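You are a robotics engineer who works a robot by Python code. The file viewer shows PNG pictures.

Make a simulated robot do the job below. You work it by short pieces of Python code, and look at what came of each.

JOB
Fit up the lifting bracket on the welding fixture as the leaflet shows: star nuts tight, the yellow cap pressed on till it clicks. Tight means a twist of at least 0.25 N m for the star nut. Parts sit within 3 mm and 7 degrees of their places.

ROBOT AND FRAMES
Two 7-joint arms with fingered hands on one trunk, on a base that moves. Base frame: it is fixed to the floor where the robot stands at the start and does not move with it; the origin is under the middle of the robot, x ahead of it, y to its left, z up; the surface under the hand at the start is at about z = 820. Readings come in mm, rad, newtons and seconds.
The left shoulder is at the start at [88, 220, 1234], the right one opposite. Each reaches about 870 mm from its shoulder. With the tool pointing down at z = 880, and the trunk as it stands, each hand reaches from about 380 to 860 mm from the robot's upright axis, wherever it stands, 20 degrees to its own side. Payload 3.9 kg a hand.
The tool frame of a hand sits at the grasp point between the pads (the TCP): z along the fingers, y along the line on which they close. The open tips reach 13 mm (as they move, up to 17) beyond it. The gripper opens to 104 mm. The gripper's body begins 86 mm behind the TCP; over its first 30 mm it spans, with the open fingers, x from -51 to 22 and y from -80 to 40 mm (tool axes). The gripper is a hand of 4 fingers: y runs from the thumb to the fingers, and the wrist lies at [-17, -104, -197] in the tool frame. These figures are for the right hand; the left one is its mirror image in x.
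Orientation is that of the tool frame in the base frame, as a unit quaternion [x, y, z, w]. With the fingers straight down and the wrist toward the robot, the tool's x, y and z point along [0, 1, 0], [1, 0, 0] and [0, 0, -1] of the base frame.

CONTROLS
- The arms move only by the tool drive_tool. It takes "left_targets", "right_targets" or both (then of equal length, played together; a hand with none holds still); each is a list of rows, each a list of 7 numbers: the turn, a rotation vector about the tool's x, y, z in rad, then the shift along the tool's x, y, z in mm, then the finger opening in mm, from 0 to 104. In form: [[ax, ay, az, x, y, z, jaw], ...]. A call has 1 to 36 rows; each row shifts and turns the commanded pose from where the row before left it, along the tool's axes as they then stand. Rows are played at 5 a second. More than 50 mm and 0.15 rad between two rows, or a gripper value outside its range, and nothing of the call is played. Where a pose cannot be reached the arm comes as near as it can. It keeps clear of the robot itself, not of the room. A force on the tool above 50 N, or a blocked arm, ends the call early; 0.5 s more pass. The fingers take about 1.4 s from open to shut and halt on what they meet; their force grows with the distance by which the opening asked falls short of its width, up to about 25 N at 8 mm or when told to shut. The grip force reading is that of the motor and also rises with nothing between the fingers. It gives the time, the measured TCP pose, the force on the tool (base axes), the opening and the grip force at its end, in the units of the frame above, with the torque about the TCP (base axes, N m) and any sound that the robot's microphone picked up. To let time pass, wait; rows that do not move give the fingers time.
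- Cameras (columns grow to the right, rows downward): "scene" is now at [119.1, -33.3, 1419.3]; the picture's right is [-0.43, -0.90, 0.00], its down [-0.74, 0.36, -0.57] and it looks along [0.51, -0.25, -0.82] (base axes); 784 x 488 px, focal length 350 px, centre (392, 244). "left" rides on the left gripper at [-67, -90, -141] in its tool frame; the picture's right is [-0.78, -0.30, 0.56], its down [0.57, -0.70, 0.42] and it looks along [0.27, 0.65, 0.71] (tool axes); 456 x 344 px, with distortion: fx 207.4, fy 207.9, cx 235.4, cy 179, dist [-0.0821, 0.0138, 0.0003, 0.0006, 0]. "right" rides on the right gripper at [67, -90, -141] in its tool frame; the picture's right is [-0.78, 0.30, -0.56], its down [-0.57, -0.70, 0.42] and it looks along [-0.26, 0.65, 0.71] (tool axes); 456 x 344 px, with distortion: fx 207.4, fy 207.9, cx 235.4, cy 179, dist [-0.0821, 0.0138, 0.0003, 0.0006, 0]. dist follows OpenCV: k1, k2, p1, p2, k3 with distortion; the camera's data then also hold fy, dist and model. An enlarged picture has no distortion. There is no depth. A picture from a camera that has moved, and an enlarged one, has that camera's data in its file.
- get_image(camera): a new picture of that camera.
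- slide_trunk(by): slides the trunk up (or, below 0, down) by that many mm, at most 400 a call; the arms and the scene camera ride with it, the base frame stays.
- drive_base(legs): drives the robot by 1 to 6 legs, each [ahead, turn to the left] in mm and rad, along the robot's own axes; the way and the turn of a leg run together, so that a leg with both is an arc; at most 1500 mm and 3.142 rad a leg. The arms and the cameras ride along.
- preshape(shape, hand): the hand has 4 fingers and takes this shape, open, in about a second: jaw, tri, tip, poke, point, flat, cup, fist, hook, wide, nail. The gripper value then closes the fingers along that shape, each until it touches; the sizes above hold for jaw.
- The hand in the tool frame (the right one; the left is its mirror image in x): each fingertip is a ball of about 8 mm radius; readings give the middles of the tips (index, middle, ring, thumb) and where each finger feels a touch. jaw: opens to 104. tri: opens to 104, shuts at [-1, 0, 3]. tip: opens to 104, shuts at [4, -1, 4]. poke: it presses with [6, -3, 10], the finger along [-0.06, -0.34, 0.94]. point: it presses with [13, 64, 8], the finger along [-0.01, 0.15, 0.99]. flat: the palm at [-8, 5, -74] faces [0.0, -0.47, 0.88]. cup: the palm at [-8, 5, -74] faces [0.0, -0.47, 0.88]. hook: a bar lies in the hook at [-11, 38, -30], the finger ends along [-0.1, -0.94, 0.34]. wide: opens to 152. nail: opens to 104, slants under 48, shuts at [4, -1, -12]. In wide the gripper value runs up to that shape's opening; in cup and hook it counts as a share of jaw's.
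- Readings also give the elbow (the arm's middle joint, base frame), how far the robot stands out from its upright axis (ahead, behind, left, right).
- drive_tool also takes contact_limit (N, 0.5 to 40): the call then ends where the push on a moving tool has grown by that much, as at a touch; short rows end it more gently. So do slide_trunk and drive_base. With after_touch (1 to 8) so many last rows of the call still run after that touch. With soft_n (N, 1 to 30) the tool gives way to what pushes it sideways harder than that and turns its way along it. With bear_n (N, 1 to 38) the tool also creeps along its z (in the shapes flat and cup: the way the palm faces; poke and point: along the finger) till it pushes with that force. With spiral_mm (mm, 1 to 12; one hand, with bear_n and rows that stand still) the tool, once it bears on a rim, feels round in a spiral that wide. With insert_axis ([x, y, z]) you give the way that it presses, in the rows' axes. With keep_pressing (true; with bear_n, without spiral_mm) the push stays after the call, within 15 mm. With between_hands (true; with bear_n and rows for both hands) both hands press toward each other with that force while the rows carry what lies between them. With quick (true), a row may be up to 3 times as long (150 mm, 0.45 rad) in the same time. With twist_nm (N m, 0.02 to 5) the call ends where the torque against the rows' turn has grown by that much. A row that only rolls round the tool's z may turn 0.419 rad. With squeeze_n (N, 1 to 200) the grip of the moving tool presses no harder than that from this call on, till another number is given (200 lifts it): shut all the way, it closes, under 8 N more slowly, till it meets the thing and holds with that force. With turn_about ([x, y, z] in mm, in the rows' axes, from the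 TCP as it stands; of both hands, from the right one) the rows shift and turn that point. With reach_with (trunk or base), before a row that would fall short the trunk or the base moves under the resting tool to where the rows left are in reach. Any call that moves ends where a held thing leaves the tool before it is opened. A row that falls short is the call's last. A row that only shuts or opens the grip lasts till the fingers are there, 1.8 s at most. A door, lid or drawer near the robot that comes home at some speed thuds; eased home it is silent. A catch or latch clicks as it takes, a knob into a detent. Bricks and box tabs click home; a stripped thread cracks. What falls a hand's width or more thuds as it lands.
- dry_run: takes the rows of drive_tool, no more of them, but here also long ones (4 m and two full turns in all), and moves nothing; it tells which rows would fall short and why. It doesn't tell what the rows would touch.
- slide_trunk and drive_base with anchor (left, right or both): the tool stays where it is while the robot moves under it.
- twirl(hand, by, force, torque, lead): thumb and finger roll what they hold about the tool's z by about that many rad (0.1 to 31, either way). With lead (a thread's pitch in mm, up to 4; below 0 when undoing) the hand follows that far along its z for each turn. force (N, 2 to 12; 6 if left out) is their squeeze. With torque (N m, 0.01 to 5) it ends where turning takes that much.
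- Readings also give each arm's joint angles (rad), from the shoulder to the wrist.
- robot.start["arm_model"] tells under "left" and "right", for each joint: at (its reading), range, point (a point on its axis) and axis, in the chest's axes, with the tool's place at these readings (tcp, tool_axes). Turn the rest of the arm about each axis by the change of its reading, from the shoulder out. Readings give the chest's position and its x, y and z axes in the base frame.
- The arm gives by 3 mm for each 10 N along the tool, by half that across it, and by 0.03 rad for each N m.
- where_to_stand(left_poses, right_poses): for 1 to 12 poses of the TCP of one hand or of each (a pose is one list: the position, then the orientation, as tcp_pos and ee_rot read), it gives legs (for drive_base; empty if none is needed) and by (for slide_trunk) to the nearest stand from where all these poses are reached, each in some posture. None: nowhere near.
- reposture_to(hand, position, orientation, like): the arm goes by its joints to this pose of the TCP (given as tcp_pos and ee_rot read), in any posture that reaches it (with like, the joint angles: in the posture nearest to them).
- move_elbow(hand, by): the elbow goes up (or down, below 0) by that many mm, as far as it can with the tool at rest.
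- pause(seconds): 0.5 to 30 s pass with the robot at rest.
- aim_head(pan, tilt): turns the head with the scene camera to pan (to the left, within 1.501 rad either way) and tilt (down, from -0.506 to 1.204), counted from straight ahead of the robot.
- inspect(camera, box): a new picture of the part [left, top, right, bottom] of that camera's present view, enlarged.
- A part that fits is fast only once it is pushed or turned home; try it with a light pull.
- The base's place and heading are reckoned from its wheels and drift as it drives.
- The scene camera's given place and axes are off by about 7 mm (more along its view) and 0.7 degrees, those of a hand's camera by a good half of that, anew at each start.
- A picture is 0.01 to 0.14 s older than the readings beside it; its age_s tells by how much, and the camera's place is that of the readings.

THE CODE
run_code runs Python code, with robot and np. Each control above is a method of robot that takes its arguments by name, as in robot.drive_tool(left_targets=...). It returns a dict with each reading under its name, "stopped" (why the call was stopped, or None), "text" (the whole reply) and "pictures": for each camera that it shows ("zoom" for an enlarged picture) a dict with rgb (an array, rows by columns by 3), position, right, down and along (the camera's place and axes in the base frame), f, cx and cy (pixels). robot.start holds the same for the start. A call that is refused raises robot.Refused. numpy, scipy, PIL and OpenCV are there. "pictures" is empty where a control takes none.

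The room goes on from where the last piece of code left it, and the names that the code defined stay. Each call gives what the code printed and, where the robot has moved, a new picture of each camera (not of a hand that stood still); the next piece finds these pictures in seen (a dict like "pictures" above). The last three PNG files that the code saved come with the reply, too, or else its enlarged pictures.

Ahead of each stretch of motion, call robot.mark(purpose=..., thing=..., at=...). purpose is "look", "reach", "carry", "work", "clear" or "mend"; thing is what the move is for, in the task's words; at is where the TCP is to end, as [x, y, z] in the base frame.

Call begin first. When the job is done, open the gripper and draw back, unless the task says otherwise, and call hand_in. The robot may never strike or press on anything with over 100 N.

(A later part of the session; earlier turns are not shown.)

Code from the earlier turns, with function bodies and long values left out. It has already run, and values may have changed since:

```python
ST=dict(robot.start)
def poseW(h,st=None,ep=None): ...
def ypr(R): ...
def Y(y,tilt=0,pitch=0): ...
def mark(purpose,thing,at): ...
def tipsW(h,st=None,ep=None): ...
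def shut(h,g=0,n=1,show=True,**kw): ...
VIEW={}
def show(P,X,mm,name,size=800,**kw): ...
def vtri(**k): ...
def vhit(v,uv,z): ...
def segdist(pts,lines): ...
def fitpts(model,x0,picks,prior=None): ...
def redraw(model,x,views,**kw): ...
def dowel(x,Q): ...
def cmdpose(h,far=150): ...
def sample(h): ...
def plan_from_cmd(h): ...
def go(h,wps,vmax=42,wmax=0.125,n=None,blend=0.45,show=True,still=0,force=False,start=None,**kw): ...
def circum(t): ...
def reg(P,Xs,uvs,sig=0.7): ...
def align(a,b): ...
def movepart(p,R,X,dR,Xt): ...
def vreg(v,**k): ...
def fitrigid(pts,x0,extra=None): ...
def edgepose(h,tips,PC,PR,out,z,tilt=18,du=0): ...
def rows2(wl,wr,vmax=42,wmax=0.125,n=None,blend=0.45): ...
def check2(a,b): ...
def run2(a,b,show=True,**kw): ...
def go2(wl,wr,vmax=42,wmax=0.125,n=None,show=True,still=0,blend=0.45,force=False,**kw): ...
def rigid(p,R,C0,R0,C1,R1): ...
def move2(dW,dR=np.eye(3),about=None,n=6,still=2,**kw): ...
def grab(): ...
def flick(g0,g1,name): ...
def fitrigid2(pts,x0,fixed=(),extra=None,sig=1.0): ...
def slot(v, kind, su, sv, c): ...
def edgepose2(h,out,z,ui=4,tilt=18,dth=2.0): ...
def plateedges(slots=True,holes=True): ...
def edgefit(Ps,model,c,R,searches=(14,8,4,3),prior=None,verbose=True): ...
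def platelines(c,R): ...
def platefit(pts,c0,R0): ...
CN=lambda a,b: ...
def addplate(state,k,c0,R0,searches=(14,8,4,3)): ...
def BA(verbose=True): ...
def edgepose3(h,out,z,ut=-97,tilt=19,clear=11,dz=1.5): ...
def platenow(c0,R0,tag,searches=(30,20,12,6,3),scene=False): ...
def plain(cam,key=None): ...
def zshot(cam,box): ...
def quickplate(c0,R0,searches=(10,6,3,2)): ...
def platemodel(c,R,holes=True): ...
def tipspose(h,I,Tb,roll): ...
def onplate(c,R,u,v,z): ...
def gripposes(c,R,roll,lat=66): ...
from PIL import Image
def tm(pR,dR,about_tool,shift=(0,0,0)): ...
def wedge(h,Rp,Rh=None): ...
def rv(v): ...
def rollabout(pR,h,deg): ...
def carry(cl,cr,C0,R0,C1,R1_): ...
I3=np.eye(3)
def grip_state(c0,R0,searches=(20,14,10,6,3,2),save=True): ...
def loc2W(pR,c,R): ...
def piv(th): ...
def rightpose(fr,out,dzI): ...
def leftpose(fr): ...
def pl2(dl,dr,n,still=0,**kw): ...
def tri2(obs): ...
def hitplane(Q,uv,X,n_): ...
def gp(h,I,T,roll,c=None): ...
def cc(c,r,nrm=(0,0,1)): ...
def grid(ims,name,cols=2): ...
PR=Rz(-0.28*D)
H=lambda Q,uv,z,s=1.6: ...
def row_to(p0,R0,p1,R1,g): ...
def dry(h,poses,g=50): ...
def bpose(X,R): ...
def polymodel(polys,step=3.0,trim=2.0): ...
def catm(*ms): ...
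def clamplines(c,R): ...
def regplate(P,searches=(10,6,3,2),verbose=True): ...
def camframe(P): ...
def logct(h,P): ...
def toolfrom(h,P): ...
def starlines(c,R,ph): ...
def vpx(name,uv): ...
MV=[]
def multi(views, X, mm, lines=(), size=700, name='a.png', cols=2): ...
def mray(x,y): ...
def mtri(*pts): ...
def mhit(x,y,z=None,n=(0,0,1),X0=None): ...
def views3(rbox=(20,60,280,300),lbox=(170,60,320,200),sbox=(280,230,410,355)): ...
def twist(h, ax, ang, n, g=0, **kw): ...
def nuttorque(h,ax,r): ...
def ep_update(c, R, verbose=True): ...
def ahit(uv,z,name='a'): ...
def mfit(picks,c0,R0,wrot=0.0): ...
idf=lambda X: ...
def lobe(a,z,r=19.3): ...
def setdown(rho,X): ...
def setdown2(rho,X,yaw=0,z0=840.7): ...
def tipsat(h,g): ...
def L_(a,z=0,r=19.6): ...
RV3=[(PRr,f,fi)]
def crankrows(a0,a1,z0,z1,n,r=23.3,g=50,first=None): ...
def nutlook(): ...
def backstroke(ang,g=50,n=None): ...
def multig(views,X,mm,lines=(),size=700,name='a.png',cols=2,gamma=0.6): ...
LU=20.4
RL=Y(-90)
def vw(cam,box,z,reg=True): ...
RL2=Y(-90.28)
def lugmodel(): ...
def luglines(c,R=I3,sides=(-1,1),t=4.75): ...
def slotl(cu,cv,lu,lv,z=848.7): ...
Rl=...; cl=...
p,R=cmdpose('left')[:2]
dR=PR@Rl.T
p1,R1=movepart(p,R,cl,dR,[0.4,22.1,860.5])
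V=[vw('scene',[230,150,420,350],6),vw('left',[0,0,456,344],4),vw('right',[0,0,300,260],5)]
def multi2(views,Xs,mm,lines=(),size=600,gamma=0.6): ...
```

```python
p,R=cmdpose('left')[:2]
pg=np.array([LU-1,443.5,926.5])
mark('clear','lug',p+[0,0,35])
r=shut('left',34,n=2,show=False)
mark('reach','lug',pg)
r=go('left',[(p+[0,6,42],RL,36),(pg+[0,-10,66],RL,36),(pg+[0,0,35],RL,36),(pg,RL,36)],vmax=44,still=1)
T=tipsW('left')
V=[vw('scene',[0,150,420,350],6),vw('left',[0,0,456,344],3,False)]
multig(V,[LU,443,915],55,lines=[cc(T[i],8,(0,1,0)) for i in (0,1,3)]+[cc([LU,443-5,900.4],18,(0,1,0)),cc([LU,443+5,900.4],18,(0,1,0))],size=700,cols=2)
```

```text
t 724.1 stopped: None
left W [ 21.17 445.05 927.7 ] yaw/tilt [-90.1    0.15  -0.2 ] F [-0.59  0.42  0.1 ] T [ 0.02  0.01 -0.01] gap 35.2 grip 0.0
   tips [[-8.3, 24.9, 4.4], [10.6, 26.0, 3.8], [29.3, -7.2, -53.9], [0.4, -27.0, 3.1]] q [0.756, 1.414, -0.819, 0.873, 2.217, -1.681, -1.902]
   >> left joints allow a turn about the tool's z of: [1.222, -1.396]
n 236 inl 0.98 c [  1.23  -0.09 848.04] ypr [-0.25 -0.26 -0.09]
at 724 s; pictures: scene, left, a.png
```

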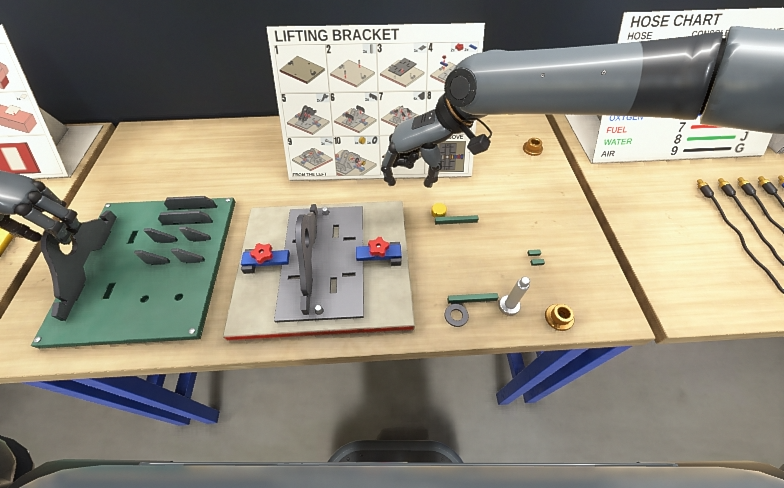

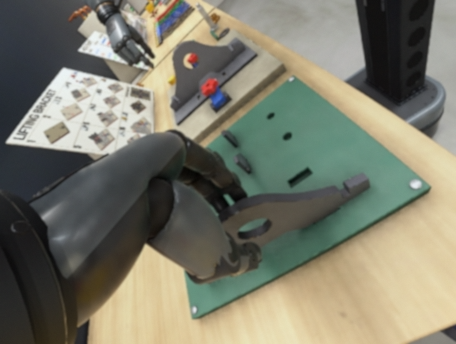

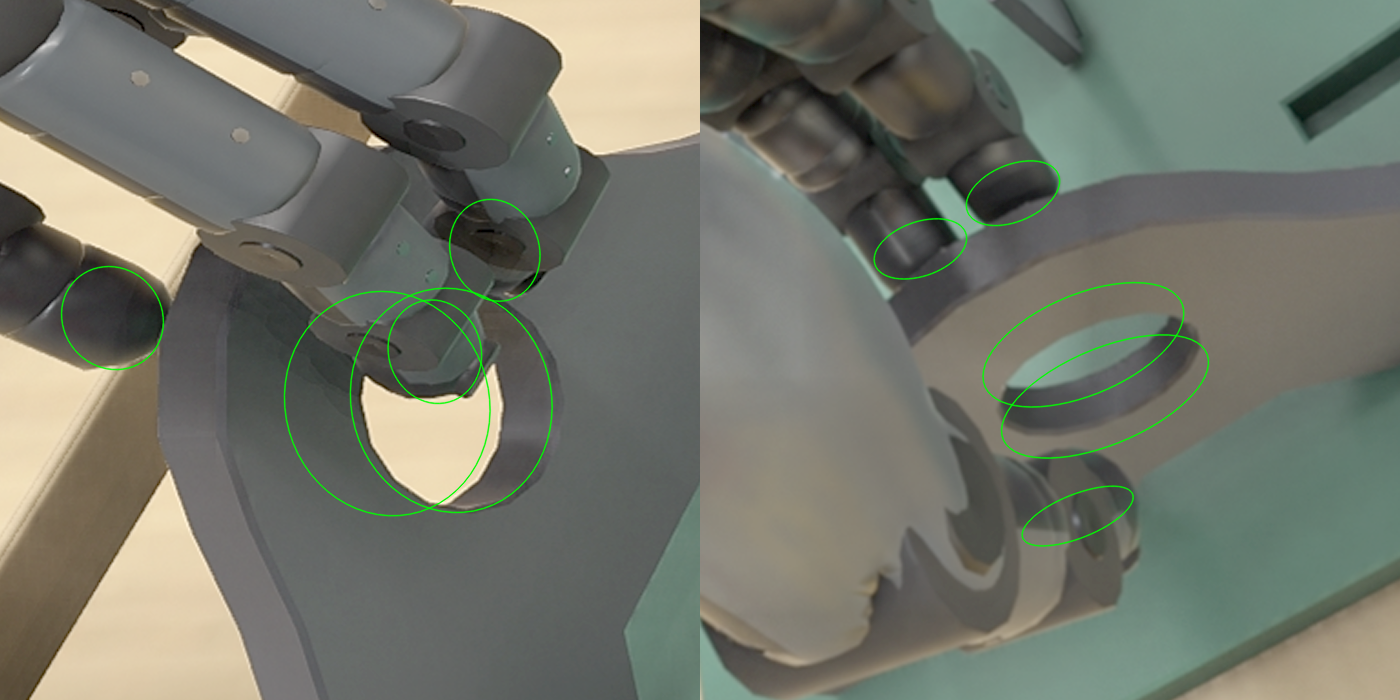

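```python
r=shut('left',0,n=5)
assert 3<r['left_finger_gap']<14
p,R=cmdpose('left')[:2]
mark('carry','lug',[0,-20,941])
r=go('left',[(p+[0,0,22],R,0)],vmax=9,still=2)
```

```text
t 726.5 stopped: None
left W [ 21.18 444.73 927.6 ] yaw/tilt [-89.99   0.06  -0.34] F [-1.09 -1.06 -0.6 ] T [-0.07  0.06  0.08] gap 6.5 grip 24.9
   tips [[-7.4, 10.1, 4.6], [11.2, 11.0, 2.8], [30.0, -6.3, -62.1], [0.0, -10.4, 1.8]] q [0.757, 1.41, -0.819, 0.867, 2.215, -1.684, -1.902]
   >> left_mean force: [-0.3, -0.27, 0.07]
   >> left_touch: [[-8.2, 4.8, 4.9], [10.4, 5.3, 1.8], -, [0.3, -4.5, 1.9]]
   >> right_mean force: [0.13, -0.06, -0.17]
   >> left joints allow a turn about the tool's z of: [1.222, -1.396]
t 728.5 stopped: None
left W [ 20.28 443.74 946.4 ] yaw/tilt [-90.33   0.02  -0.11] F [-0.02 -0.22 -9.3 ] T [-0.03 -0.02  0.  ] gap 6.0 grip 25.2
   tips [[-7.9, 8.7, 4.8], [11.2, 11.0, 2.8], [29.9, -4.7, -65.0], [0.0, -10.4, 1.8]] q [0.754, 1.461, -0.799, 0.932, 2.234, -1.695, -1.864]
   >> left_mean force: [-0.06, -0.01, -9.28]
   >> left_touch: [[-6.8, 4.5, 3.4], [11.2, 6.5, 1.5], -, [-0.1, -5.5, 0.9]]
   >> right_mean force: [-0.09, -0.23, -0.23]
   >> left joints allow a turn about the tool's z of: [1.396, -1.396]
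at 729 s; pictures: scene, left
```

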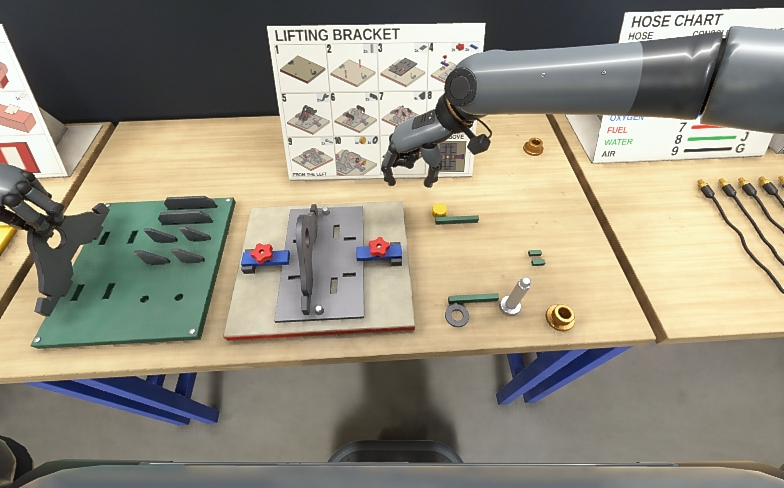

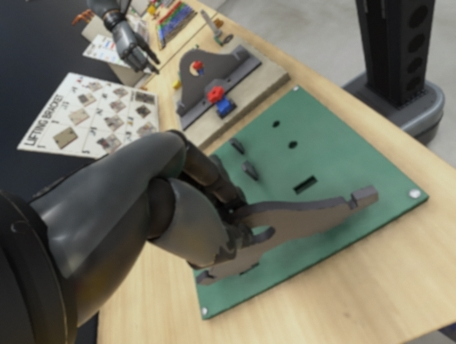

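```python
p,R=cmdpose('left')[:2]
ph=np.array([-0.3,-22.0,955.])
r=go('left',[(np.array([p[0]-2,p[1]-25,1012]),R,0),(np.array([4,110,1052.]),RL2,0),(np.array([0,-28,1054.]),RL2,0),(ph+[0,-1,40],RL2,0),(ph,RL2,0)],vmax=27,still=1)
V=[vw('scene',[230,150,420,350],6),vw('left',[0,0,456,344],4),vw('right',[0,0,300,260],5)]
multi2(V,[[-85,-22,858],[85,-22,858]],45)
```

```text
t 734.6 stopped: None
left W [ -1.19 -21.52 955.1 ] yaw/tilt [-90.1    0.02  -0.11] F [-0.5   1.31 -9.4 ] T [-0.02 -0.05 -0.01] gap 6.1 grip 25.2
   tips [[-7.3, 8.4, 3.9], [11.2, 11.0, 2.8], [29.9, -4.7, -65.0], [0.4, -10.9, 1.9]] q [0.913, 1.304, -0.948, 2.161, 1.81, -0.97, -0.593]
   >> left_touch: [[-7.1, 3.3, 4.5], [11.8, 4.7, 2.2], -, [-0.8, -6.1, 2.3]]
   >> left joints allow a turn about the tool's z of: [2.967, -2.967]
n 194 inl 0.92 c [  1.    -0.03 848.4 ] ypr [-0.21 -0.31  0.02]
n 159 inl 0.96 c [  1.61  -0.2  849.49] ypr [-0.17 -0.1  -0.41]
n 125 inl 0.89 c [  1.3   -0.44 849.86] ypr [-0.23  0.   -0.25]
at 735 s; pictures: scene, left, a.png
```

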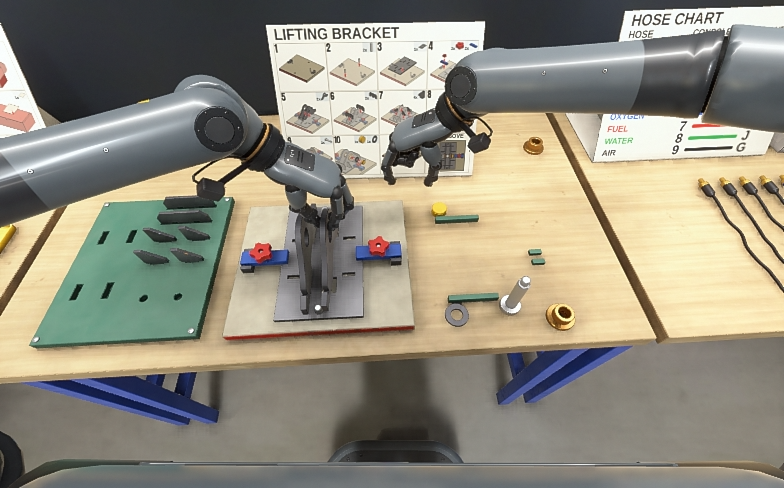

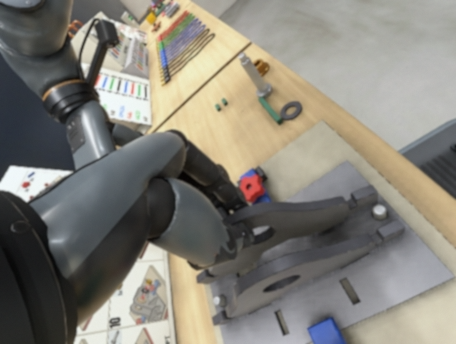

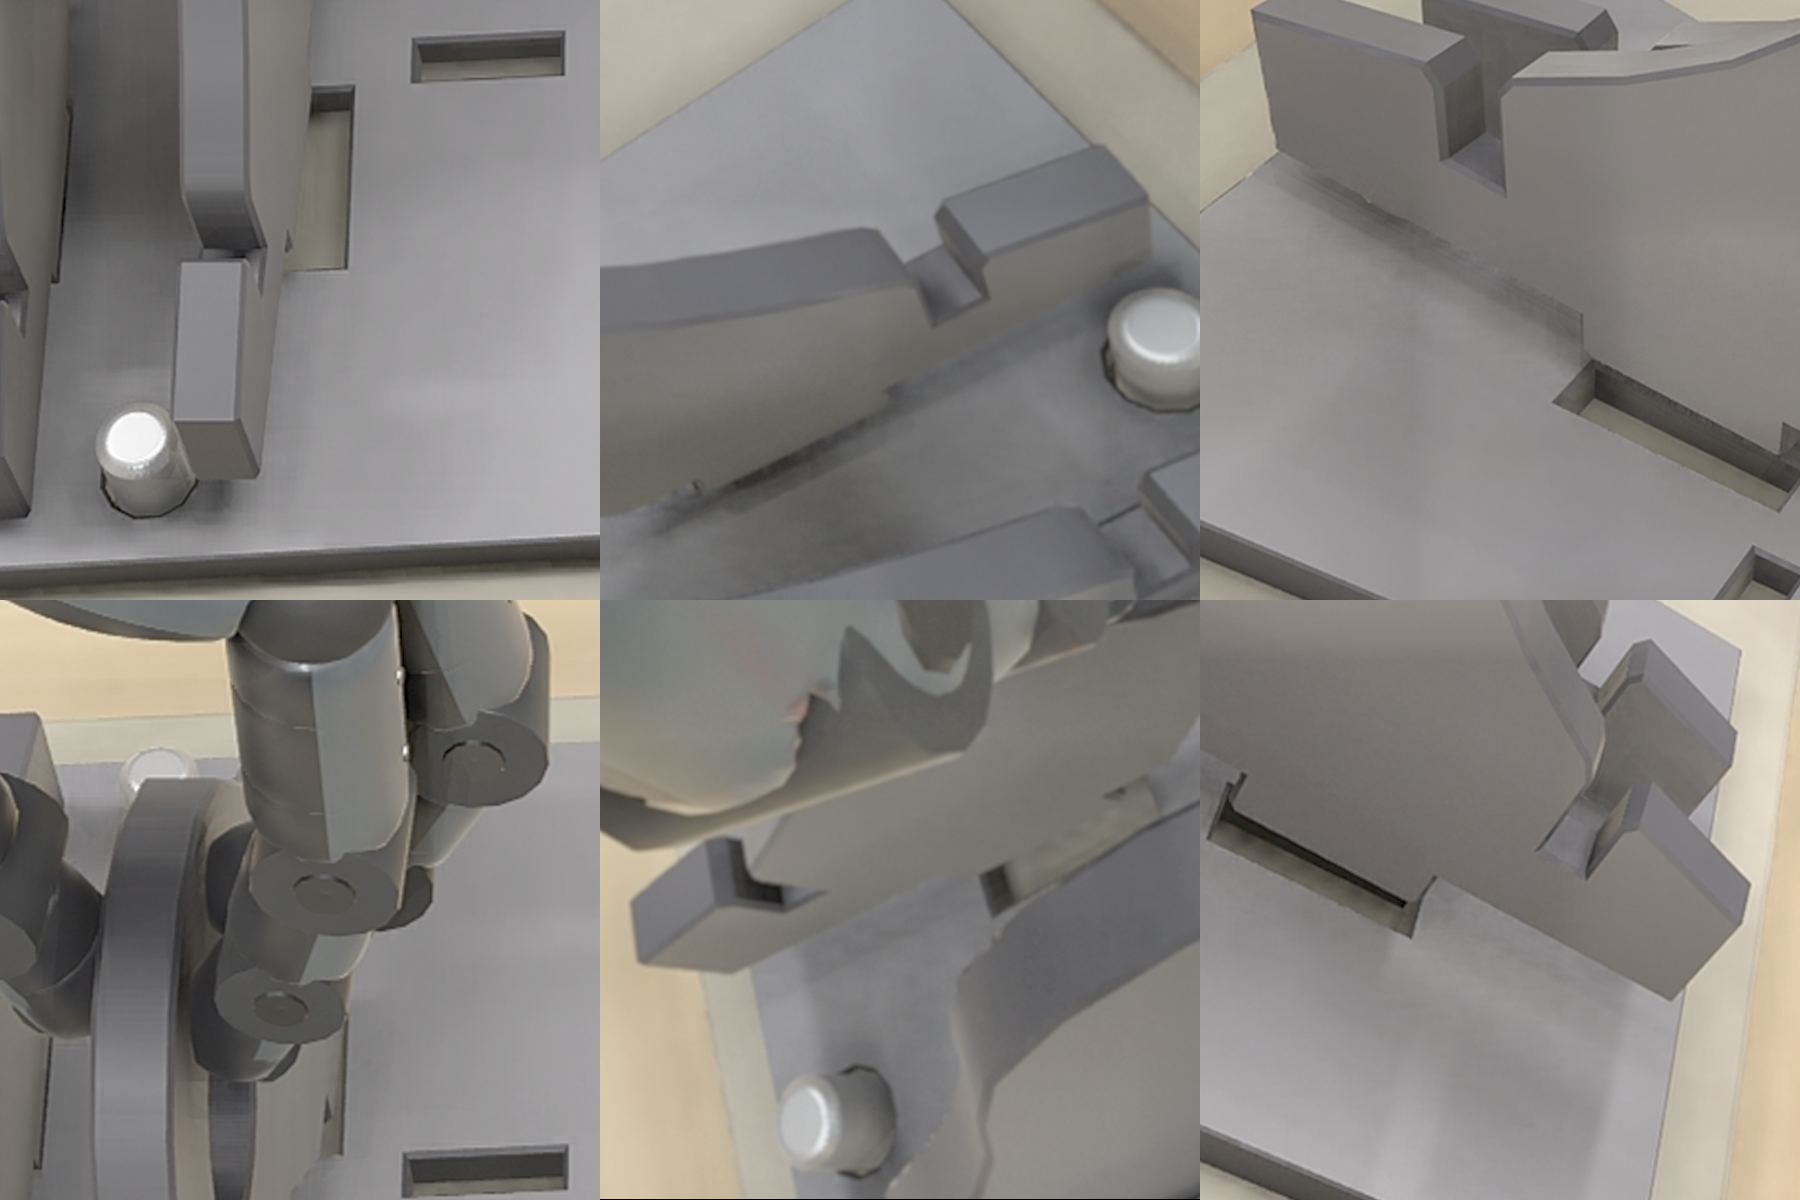

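```python
t=5
pk=[([-114,-t,0],(259,476)),([-114,-t,0],(1278,149)),([-75,-t,0],(1582,314)),([-45,-t,0],(1783,422)),([45,-t,0],(1242,773)),([75,-t,0],(1434,876)),([114,-t,0],(1671,1000)),
([-92.3,-t,14.3],(1440,160)),([-84.1,-t,14.3],(1506,196)),([84.1,-t,14.3],(1537,850)),([92.3,-t,14.3],(1587,879)),
([-114,t,0],(194,480)),([-114,t,0],(1150,256)),([-75,t,0],(886,388)),([-45,t,0],(695,482)),([45,t,0],(1120,790)),([114,t,0],(735,973)),
([-92.3,t,14.3],(989,298)),([-84.1,t,14.3],(932,327)),([84.1,t,14.3],(826,890)),([92.3,t,14.3],(784,910)),([-114,t,21.5],(172,421)),([-114,-t,21.5],(241,419)),([45,-t,0],(328,1096)),([-75,-t,0],(287,232))]
cl,Rl=mfit(pk,np.array([0,-22,863.]),I3)
for nm,uv in dict(a=(1553,403),b=(1780,512),c=(1206,840),d=(1411,938),k=(348,268),l=(354,86),m=(343,1153)).items(): print(nm,mhit(*uv,848.7))
print(cmdpose('left')[0],ypr(cmdpose('left')[1]))
```

```text
fit [ -0.85 -20.2  862.9 ] [-3.58 -0.93  1.08] res [0.74 1.09 0.94 0.47 0.2  0.85 0.9  0.67 0.62 0.5  0.53 0.15 1.   0.27 0.14 2.08 0.96 0.46 0.25 0.37 0.6  0.25 0.27 0.39 0.62]
a [-75.6  -27.65 848.7 ]
b [-43.56 -27.61 848.7 ]
c [ 43.86 -28.34 848.7 ]
d [ 75.89 -28.26 848.7 ]
k [-75.45 -27.64 848.7 ]
l [-43.7  -27.64 848.7 ]
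m [ 44.64 -28.29 848.7 ]
[ -0.03 -21.81 954.85] [-90.2    0.04   0.04]
at 735 s; pictures: scene
```

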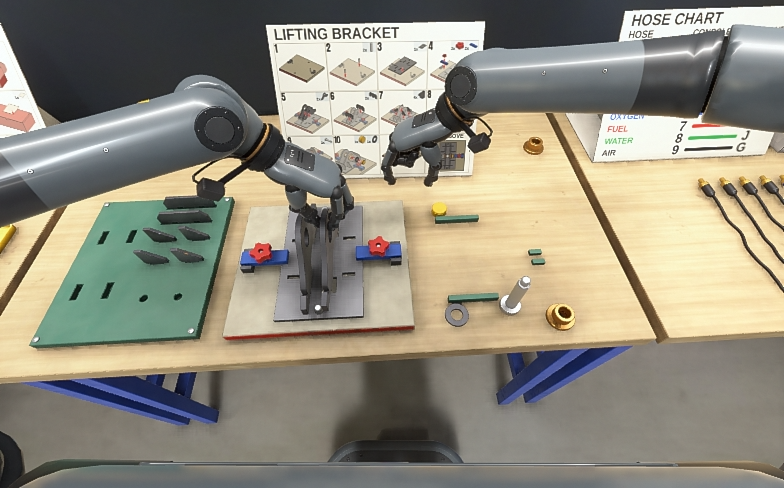

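```python
p,R=cmdpose('left')[:2]
dR=PR@Rl.T
p1,R1=movepart(p,R,cl,dR,[0.3,-21.95,860.5]); print(p1,ypr(R1))
mark('carry','lug',p1-[0,0,13])
r=go('left',[(p1,R1,0),(p1-[0,0,16],R1,0)],vmax=3,wmax=0.02,n=11,contact_limit=11)
print(cmdpose('left')[0]-p1)
V=[vw('scene',[230,150,420,350],6),vw('left',[0,0,456,344],4),vw('right',[0,0,300,260],5)]
multi2(V,[[-85,-22,858],[85,-22,858]],45)
```

```text
[  2.72 -21.78 952.44] [-86.92  -0.96  -0.98]
t 737.6 stopped: stopped in row 11 (left hand): the force on the tool changed by as much as was asked; the commanded pose now lies on the row's line, as far along as the tool got
left W [  4.33 -21.12 947.3 ] yaw/tilt [-87.08  -0.58  -1.48] F [ 1.16 -0.52  0.4 ] T [-0.08  0.11 -0.04] gap 1.8 grip 25.5
   tips [[-7.4, 6.1, 5.9], [11.7, 9.0, 2.0], [29.9, -4.7, -65.0], [0.6, -7.7, 1.1]] q [0.885, 1.299, -0.958, 2.149, 1.784, -0.922, -0.564]
   >> left_touch: [[-7.1, 4.8, 4.6], [15.2, 6.8, 9.1], -, [0.8, -5.6, 1.1]]
   >> left joints allow a turn about the tool's z of: [2.967, -2.967]
   >> stopped in row 11 (left hand): the force on the tool changed by as much as was asked; the commanded pose now lies on the row's line, as far along as the tool got
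[  0.35  -0.15 -10.46]
n 197 inl 0.92 c [  0.87  -0.08 848.43] ypr [-0.25 -0.27 -0.07]
n 160 inl 0.94 c [  1.09  -1.21 849.6 ] ypr [-0.23 -0.24  0.22]
n 109 inl 0.98 c [  2.2    0.1  849.62] ypr [-0.33 -0.13 -0.11]
at 738 s; pictures: scene, left, a.png
```

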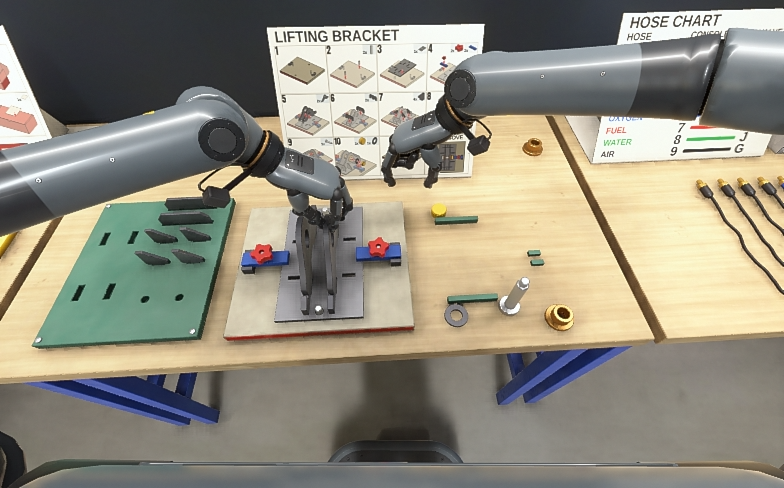

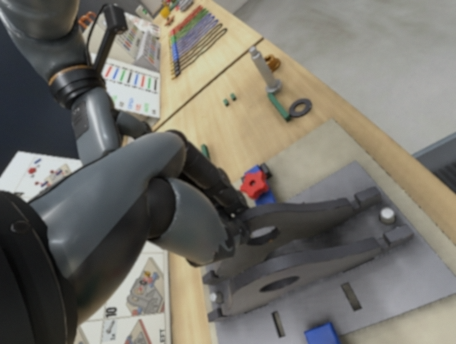

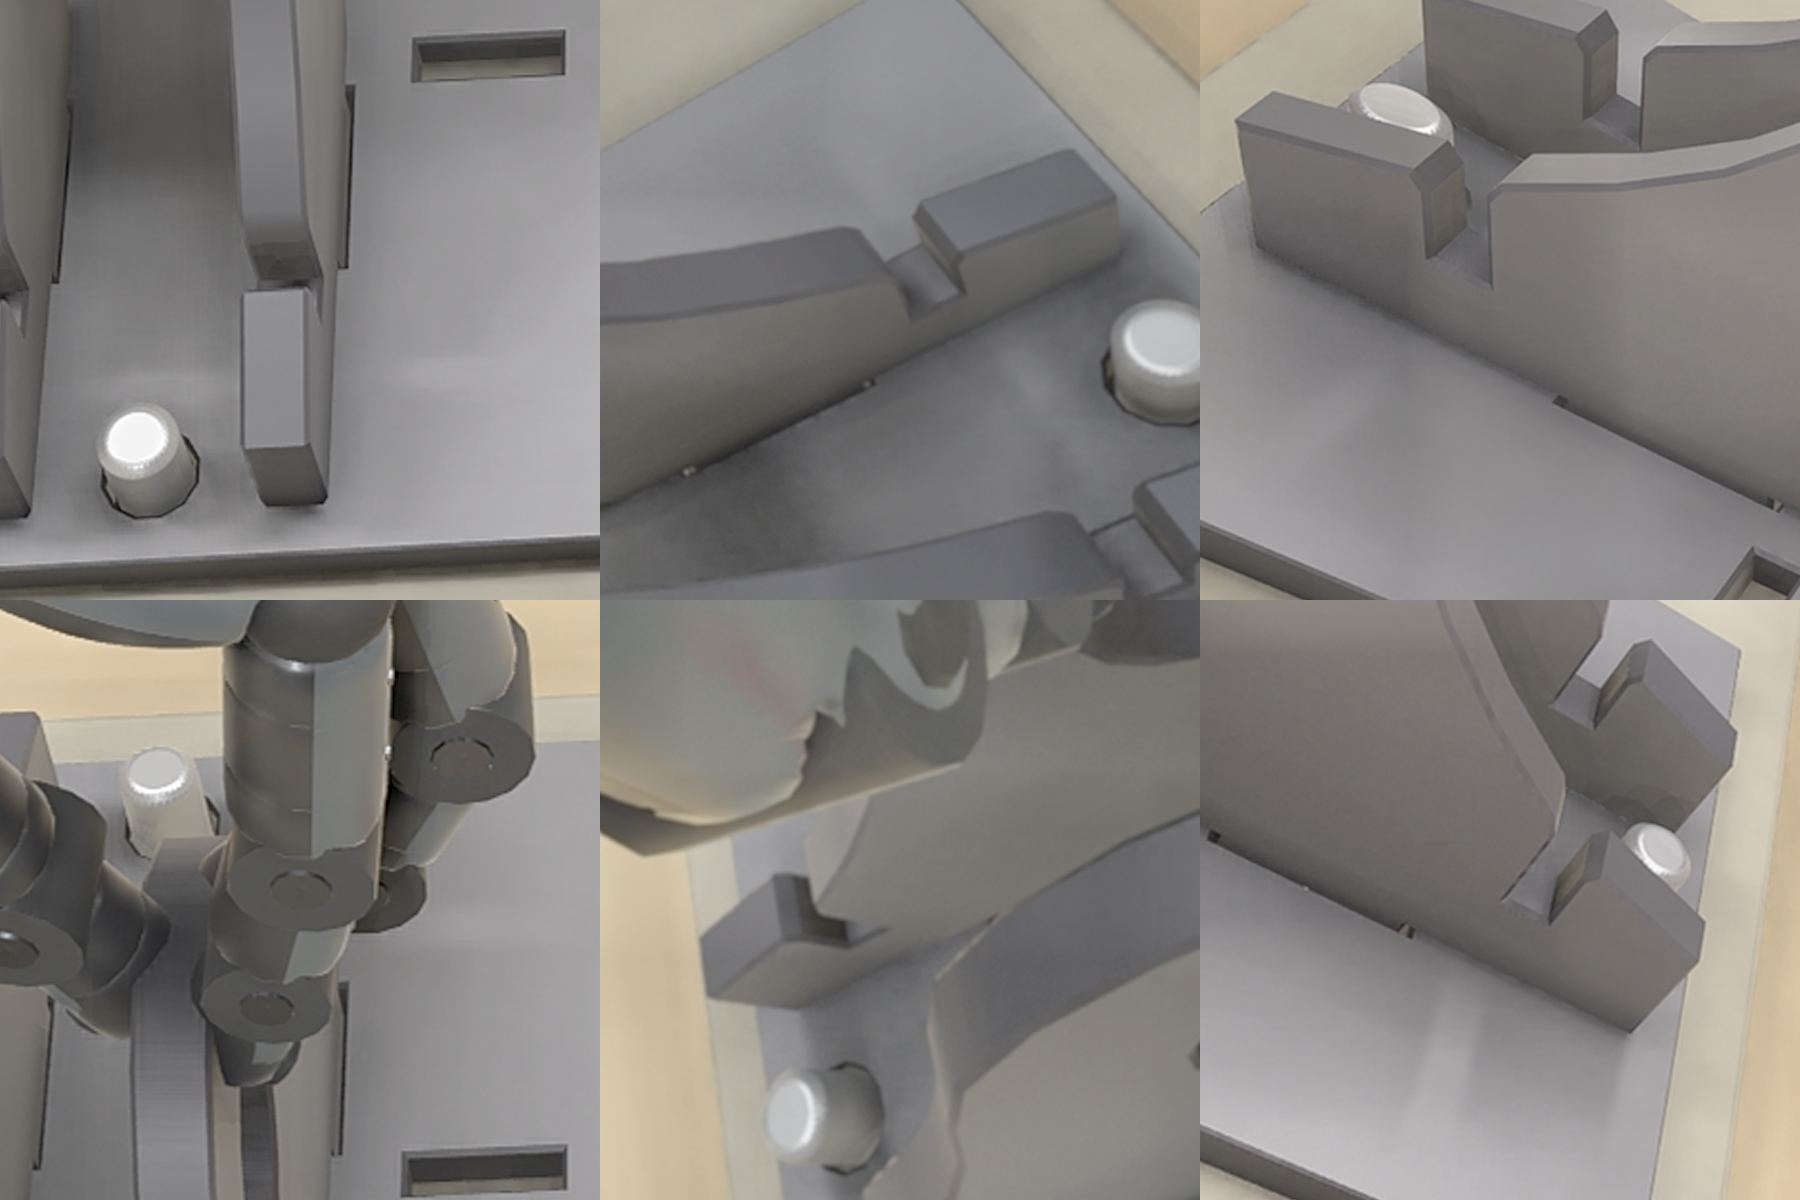

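```python
Sv=vw('scene',[20,150,420,350],6); Rv=vw('right',[0,0,300,260],6)
multig([Sv,RV3[0],RV3[1],Rv],[128,300,850],75,size=850,cols=2)
```

```text
n 200 inl 0.92 c [  0.93  -0.06 848.35] ypr [-0.24 -0.29 -0.04]
n 108 inl 0.95 c [  2.16   0.14 849.62] ypr [-0.29 -0.13 -0.09]
at 738 s; pictures: a.png
```

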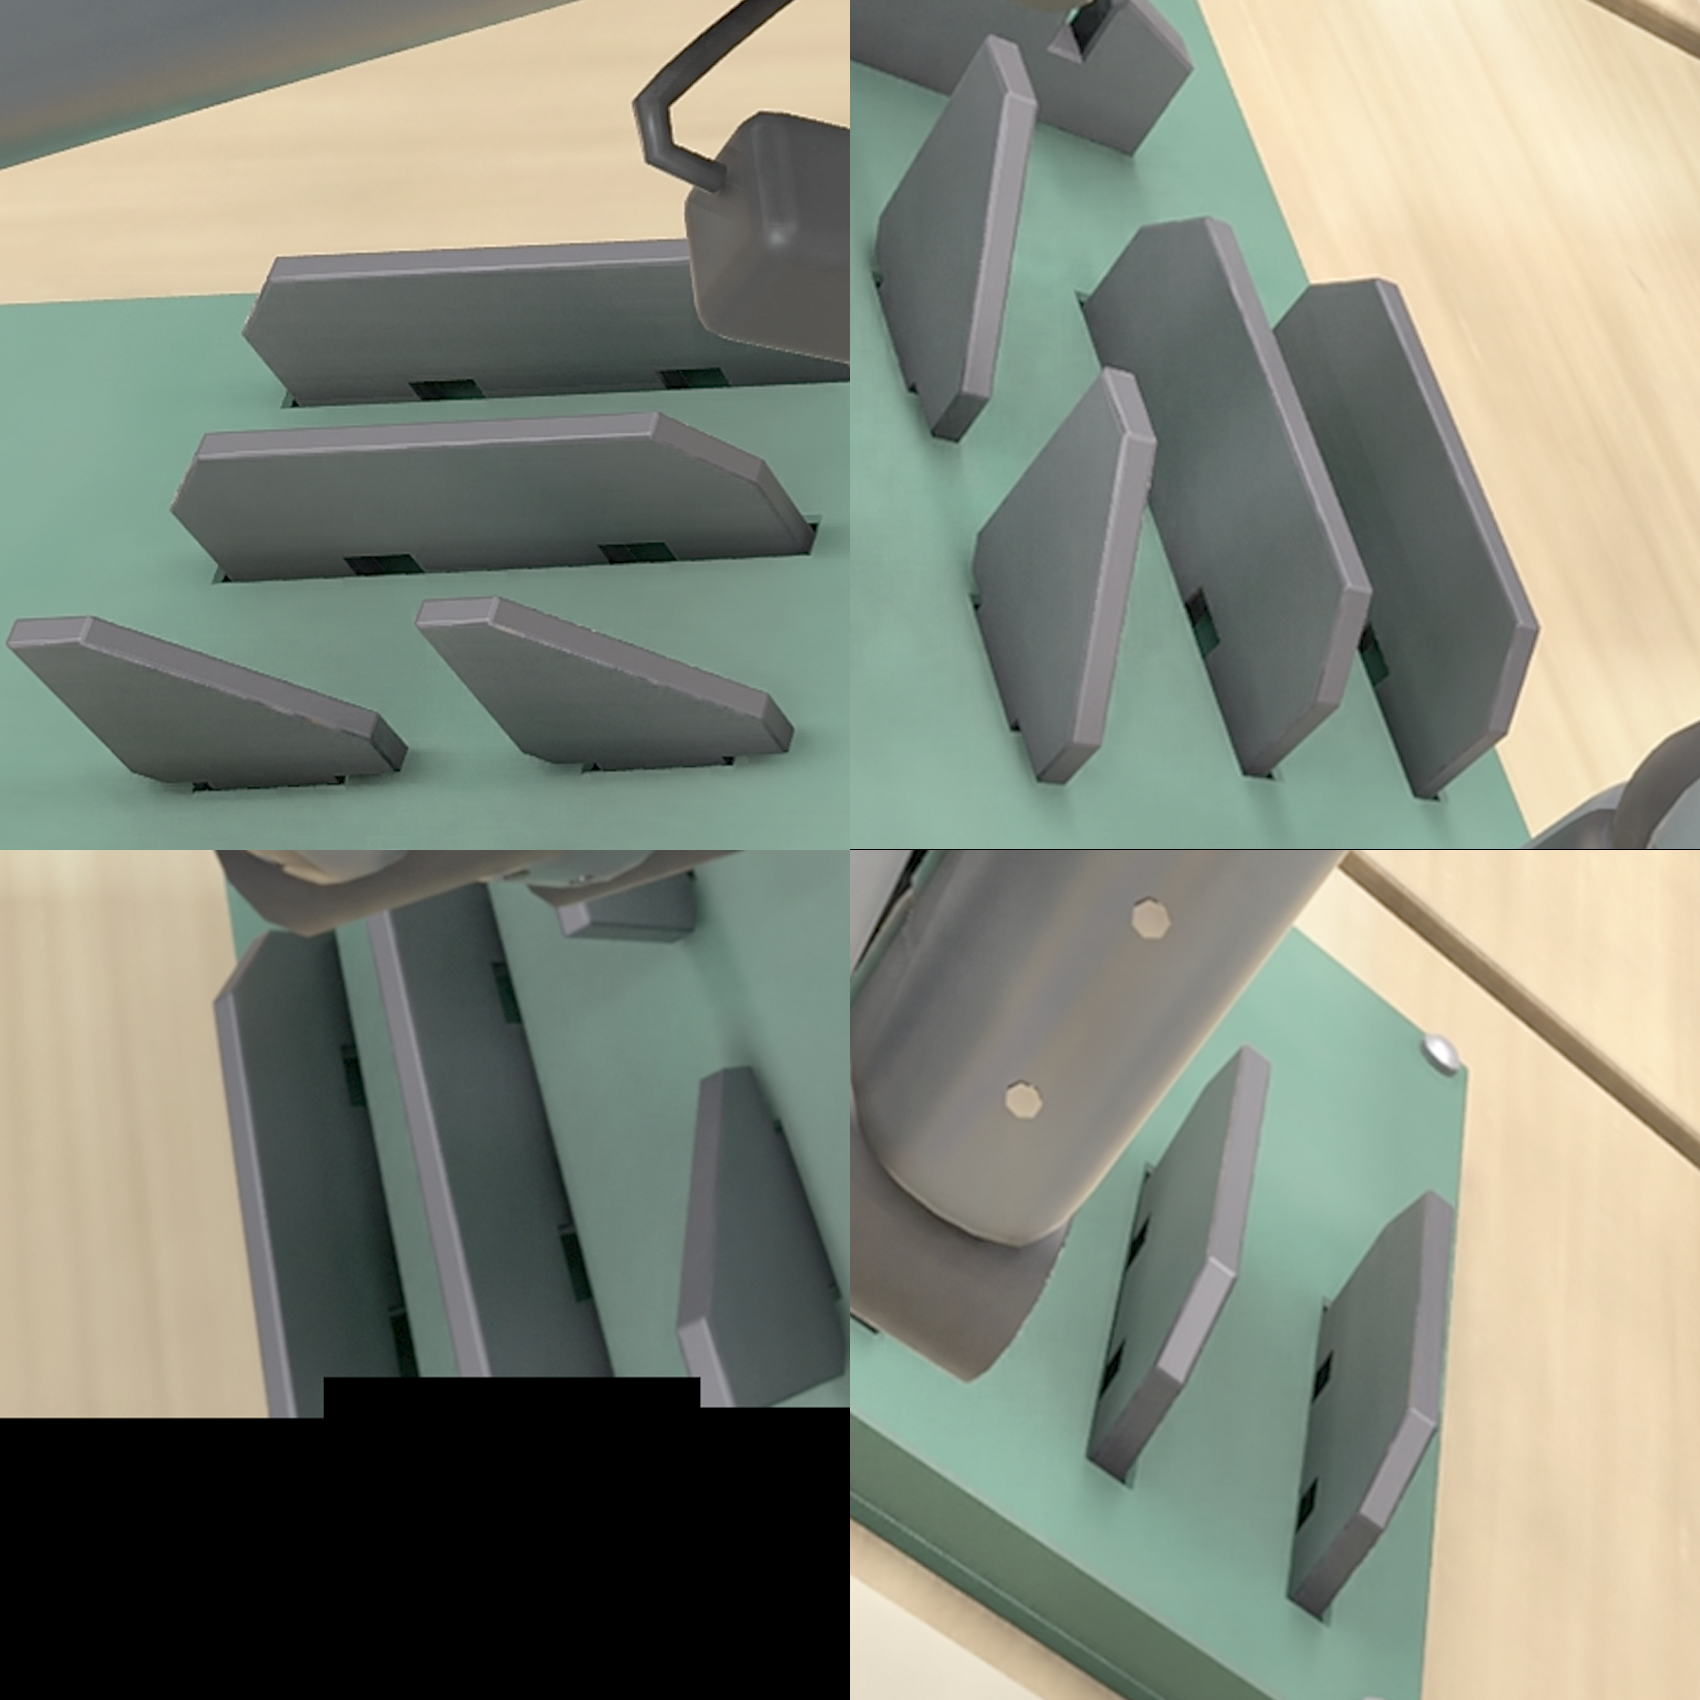

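```python
pts={'C1 topL near':[(198,459),(1207,221),(1243,1048)],
'C1 topL far':[(205,434),(1228,224),(1269,1062)],
'C1 topR near':[(650,437),(1346,586),(1211,1260)],
'C1 topR far':[(660,412),(1369,591),(1236,1275)],
'C1 shL':[(170,510),(1141,228)],
'C1 shR':[(756,484),(1317,702),(1159,1368)],
'C1 botR':[(808,552),(1245,773),(1089,1455)],
'C1 botL':[(226,580),(1084,305)],
'C1 notch R top-l':[(598,546),(1199,586),(505,1020-58+0)][:2],
'C2 topL near':[(270,282),(1377,281),(1429,1191)],
'C2 topR near':[(1518,625),(1412,1411),(233,1003)],
'C2 topR far':[(1539,629),(1436,1424),(214,1001)],
'C2 botR':[(1414,797),(1288,1598)],
'GfL top l':[(7,645),(988,38)],
'GfL top r':[(82,643),(1007,93),(706,1318)],
'GfL low top':[(368,739),(964,392),(722,1072)],
'GfL low bot':[(398,772),(934,435),(752,1068)],
'GfL tall bot':[(133,772),(876,228),(843,1375)],
'GfR top l':[(416,625),(1103,371)],
'GfR top r':[(490,624),(1127,436)],
'GfR low top':[(760,719),(1074,741)],
'GfR low bot':[(788,752),(1038,779)],
'GfR tall bot':[(525,753),(977,541)],
'GfR slot l':[(582,773),(969,595)],'GfR slot r':[(733,765),(1011,730)],
}
for k,v in pts.items(): print(k,*mtri(*v))
print([mhit(*uv,n=(1,0,0),X0=(112,0,0)) for uv in [(345,558),(410,555),(598,546),(662,543)]])
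```

```text
C1 topL near [107.19 322.89 867.82] [0.38 0.45 0.19]
C1 topL far [112.04 323.22 868.37] [0.28 0.4  0.17]
C1 topR near [107.59 247.74 867.73] [0.04 0.22 0.23]
C1 topR far [112.   246.98 868.5 ] [0.33 0.47 0.23]
C1 shL [109.61 337.41 852.03] [0.04 0.04]
C1 shR [107.49 235.57 854.43] [0.26 0.23 0.33]
C1 botR [105.41 233.5  837.13] [0.14 0.27 0.13]
C1 botL [109.   337.44 833.41] [0.39 0.39]
C1 notch R top-l [108.27 270.33 838.27] [0.01 0.01]
C2 topL near [146.96 322.65 868.15] [0.29 0.43 0.24]
C2 topR near [147.68 248.03 867.26] [0.45 0.42 0.5 ]
C2 topR far [151.37 246.57 868.52] [0.08 0.61 0.55]
C2 botR [145.42 233.41 836.51] [0.2 0.2]
GfL top l [ 63.83 336.92 874.54] [0.18 0.18]
GfL top r [ 61.15 322.5  876.62] [0.76 0.39 0.88]
GfL low top [ 61.54 291.92 847.19] [0.47 0.55 0.49]
GfL low bot [ 61.21 291.75 837.54] [0.54 0.73 0.88]
GfL tall bot [ 62.   334.44 839.34] [1.35 0.95 0.54]
GfR top l [ 64.26 271.91 874.07] [0.16 0.16]
GfR top r [ 63.13 259.07 875.12] [0.08 0.08]
GfR low top [ 63.25 228.41 845.57] [0.17 0.17]
GfR low bot [ 62.49 227.57 836.55] [0.04 0.04]
GfR tall bot [ 66.33 273.62 834.82] [0.02 0.02]
GfR slot l [ 62.94 263.95 832.99] [0.08 0.08]
GfR slot r [ 61.59 237.31 834.89] [0.02 0.02]
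[array([112.  , 317.63, 833.74]), array([112. , 306.3, 833.7]), array([112.  , 273.42, 833.68]), array([112.  , 262.21, 833.65])]
at 738 s; pictures: none, as the robot has not moved
```

```python
Sv=vw('scene',[200,100,420,350],6); Lv=vw('left',[0,0,456,344],4); Rv=vw('right',[0,0,330,200],5)
p,R=poseW('left')
multig([Sv,Lv,Rv],p+[0,8,45],75,size=620,cols=3)
print(ST['left_fingertips'])
```

```text
n 195 inl 0.96 c [  1.03  -0.04 848.29] ypr [-0.24 -0.39  0.02]
n 161 inl 0.93 c [  1.1   -1.21 849.61] ypr [-0.23 -0.22  0.18]
n 111 inl 0.97 c [  2.2    0.12 849.6 ] ypr [-0.33 -0.14 -0.12]
[[-7.4, 6.1, 5.9], [11.7, 9.0, 2.0], [29.9, -4.7, -65.0], [0.6, -7.7, 1.1]]
at 738 s; pictures: a.png
```

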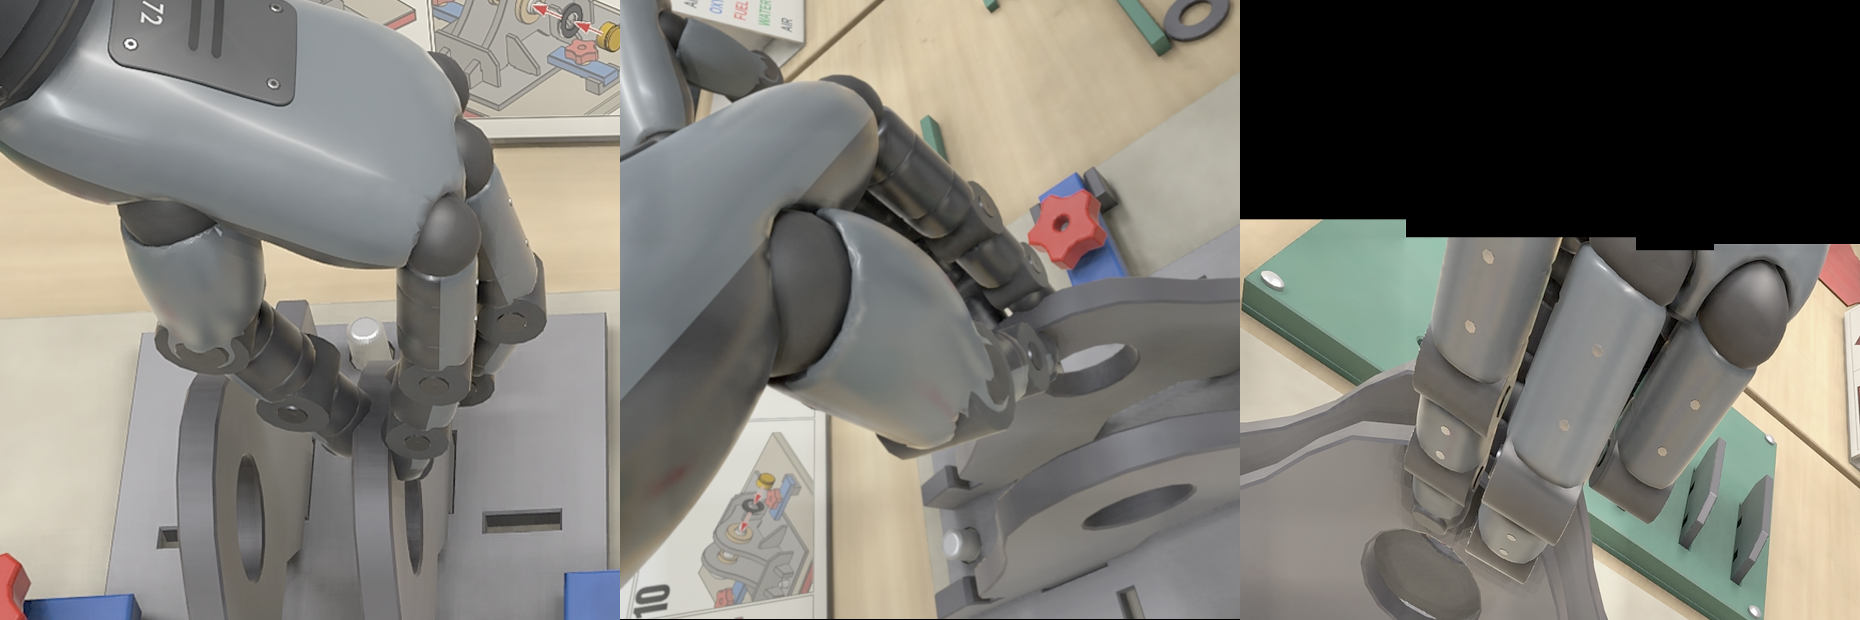

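```python
pt,Rt=toolfrom('left',Lv[0]); pt=Lv[1](pt); print(pt,p)
for k,v in {'iPIP':[(432,383),(985,205)],'iDIP':[(416,443),(1035,268)],'tIP':[(292,412),(1038,352)],'tMCP':[(205,345),(990,385)],'iMCP':[(443,232),(852,108)],'tCMC':[(170,205),(812,290)],'thenar':[(195,280),(910,340)],'iPIPr':[(432,383),(1424,365)],'mMCP':[(472,150),(1630,255)],'rMCP':[(447,80),(1745,310)]}.items():
    X,e=mtri(*v); print(k,np.round(Rt.T@(X-pt),1),e)
for k,uv,x in [('mPIP',(512,321),4),('mDIP',(470,388),3),('tMCP edge',(155,340),-10),('tMCP edge2',(248,350),-10),('thenar l',(125,260),0),('thenar r',(263,270),0),('iPIP l',(393,383),-18),('iPIP r',(470,383),-18),('iDIP l',(386,443),-16),('iDIP r',(448,443),-16)]:
    X=mhit(*uv,n=Rt[:,0],X0=pt+Rt[:,0]*x); print(k,np.round(Rt.T@(X-pt),1))
```

```text
[  3.53 -21.17 947.2 ] [  4.33 -21.12 947.3 ]
iPIP [-17.8  20.6 -35.3] [0.3 0.3]
iDIP [-14.7  12.4  -8.8] [0.15 0.15]
tIP [ -9.5 -17.  -18.7] [0.86 0.86]
tMCP [ -8.1 -32.  -45.4] [0.93 0.93]
iMCP [-12.1  30.5 -79.2] [1.64 1.64]
tCMC [ -8.9 -27.6 -93. ] [1.68 1.68]
thenar [ -8.2 -28.4 -68.8] [0.68 0.68]
iPIPr [-16.8  21.  -31.5] [2.03 2.03]
mMCP [ 11.8  38.3 -78.9] [2.56 2.56]
rMCP [ 34.   33.  -82.2] [1.33 1.33]
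mPIP [  4.   40.2 -30.1]
mDIP [ 3.  26.2 -6.9]
tMCP edge [-10.  -41.8 -52.6]
tMCP edge2 [-10.  -21.5 -45.6]
thenar l [  0.  -44.6 -70. ]
thenar r [  0.  -14.5 -62. ]
iPIP l [-18.   11.6 -37.5]
iPIP r [-18.   29.7 -34.5]
iDIP l [-16.    5.4 -12. ]
iDIP r [-16.   20.5  -9.4]
at 738 s; pictures: none, as the robot has not moved
```

```python
p,R=cmdpose('left')[:2]
mark('clear','lug',p+[0,0,45])
r=shut('left',26,n=2,show=False)
R0=Y(0); pg=np.array([150.2,284.2,863.8])
mark('reach','cross plate',pg)
r=go('left',[(p+[0,0,45],R,26),(np.array([70,130,990.]),Y(-45),22),(pg+[-3,-8,55],R0,20),(pg+[0,0,22],R0,20),(pg,R0,20)],vmax=40,still=1)
def cpl(c,R=I3,t=3):
    o=np.array([(-51,0),(-51,29.5),(-37.7,44.3),(37.7,44.3),(51,29.5),(51,0),(28,0),(28,14.3),(16,14.3),(16,0),(-16,0),(-16,14.3),(-28,14.3),(-28,0),(-51,0)],float)
    return [np.array(c)+np.c_[np.full(len(o),s*t),o]@R.T for s in(-1,1)]
T=tipsW('left')
V=[vw('scene',[100,120,420,350],6),vw('left',[0,0,456,344],3,False),vw('right',[0,0,300,260],6)]
multig(V,[149.5,285,865],60,lines=[cc(T[i],8,(1,0,0)) for i in (0,1,3)]+cpl([149.5,285.2,824]),size=620,cols=3)
```

```text
t 743.5 stopped: None
left W [147.79 282.52 864.1 ] yaw/tilt [ 0.05 -0.12  0.22] F [-0.35 -0.78  0.8 ] T [-0.03  0.01 -0.01] gap 20.0 grip 0.1
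   tips [[-8.0, 17.9, 4.1], [10.6, 18.2, 4.2], [30.0, -7.6, -54.0], [-0.7, -19.3, 2.9]] q [0.609, 1.45, -1.028, 1.721, 0.942, -0.611, 0.824]
   >> left joints allow a turn about the tool's z of: [0.175, -2.618]
   >> stops so far: 1, the hardest at 76 N
n 205 inl 0.96 c [  1.26  -0.22 848.15] ypr [-0.25 -0.28 -0.  ]
n 109 inl 0.92 c [  2.34  -0.05 849.41] ypr [-0.38 -0.18 -0.18]
at 744 s; hardest force stop 76 N; pictures: scene, left, a.png
```

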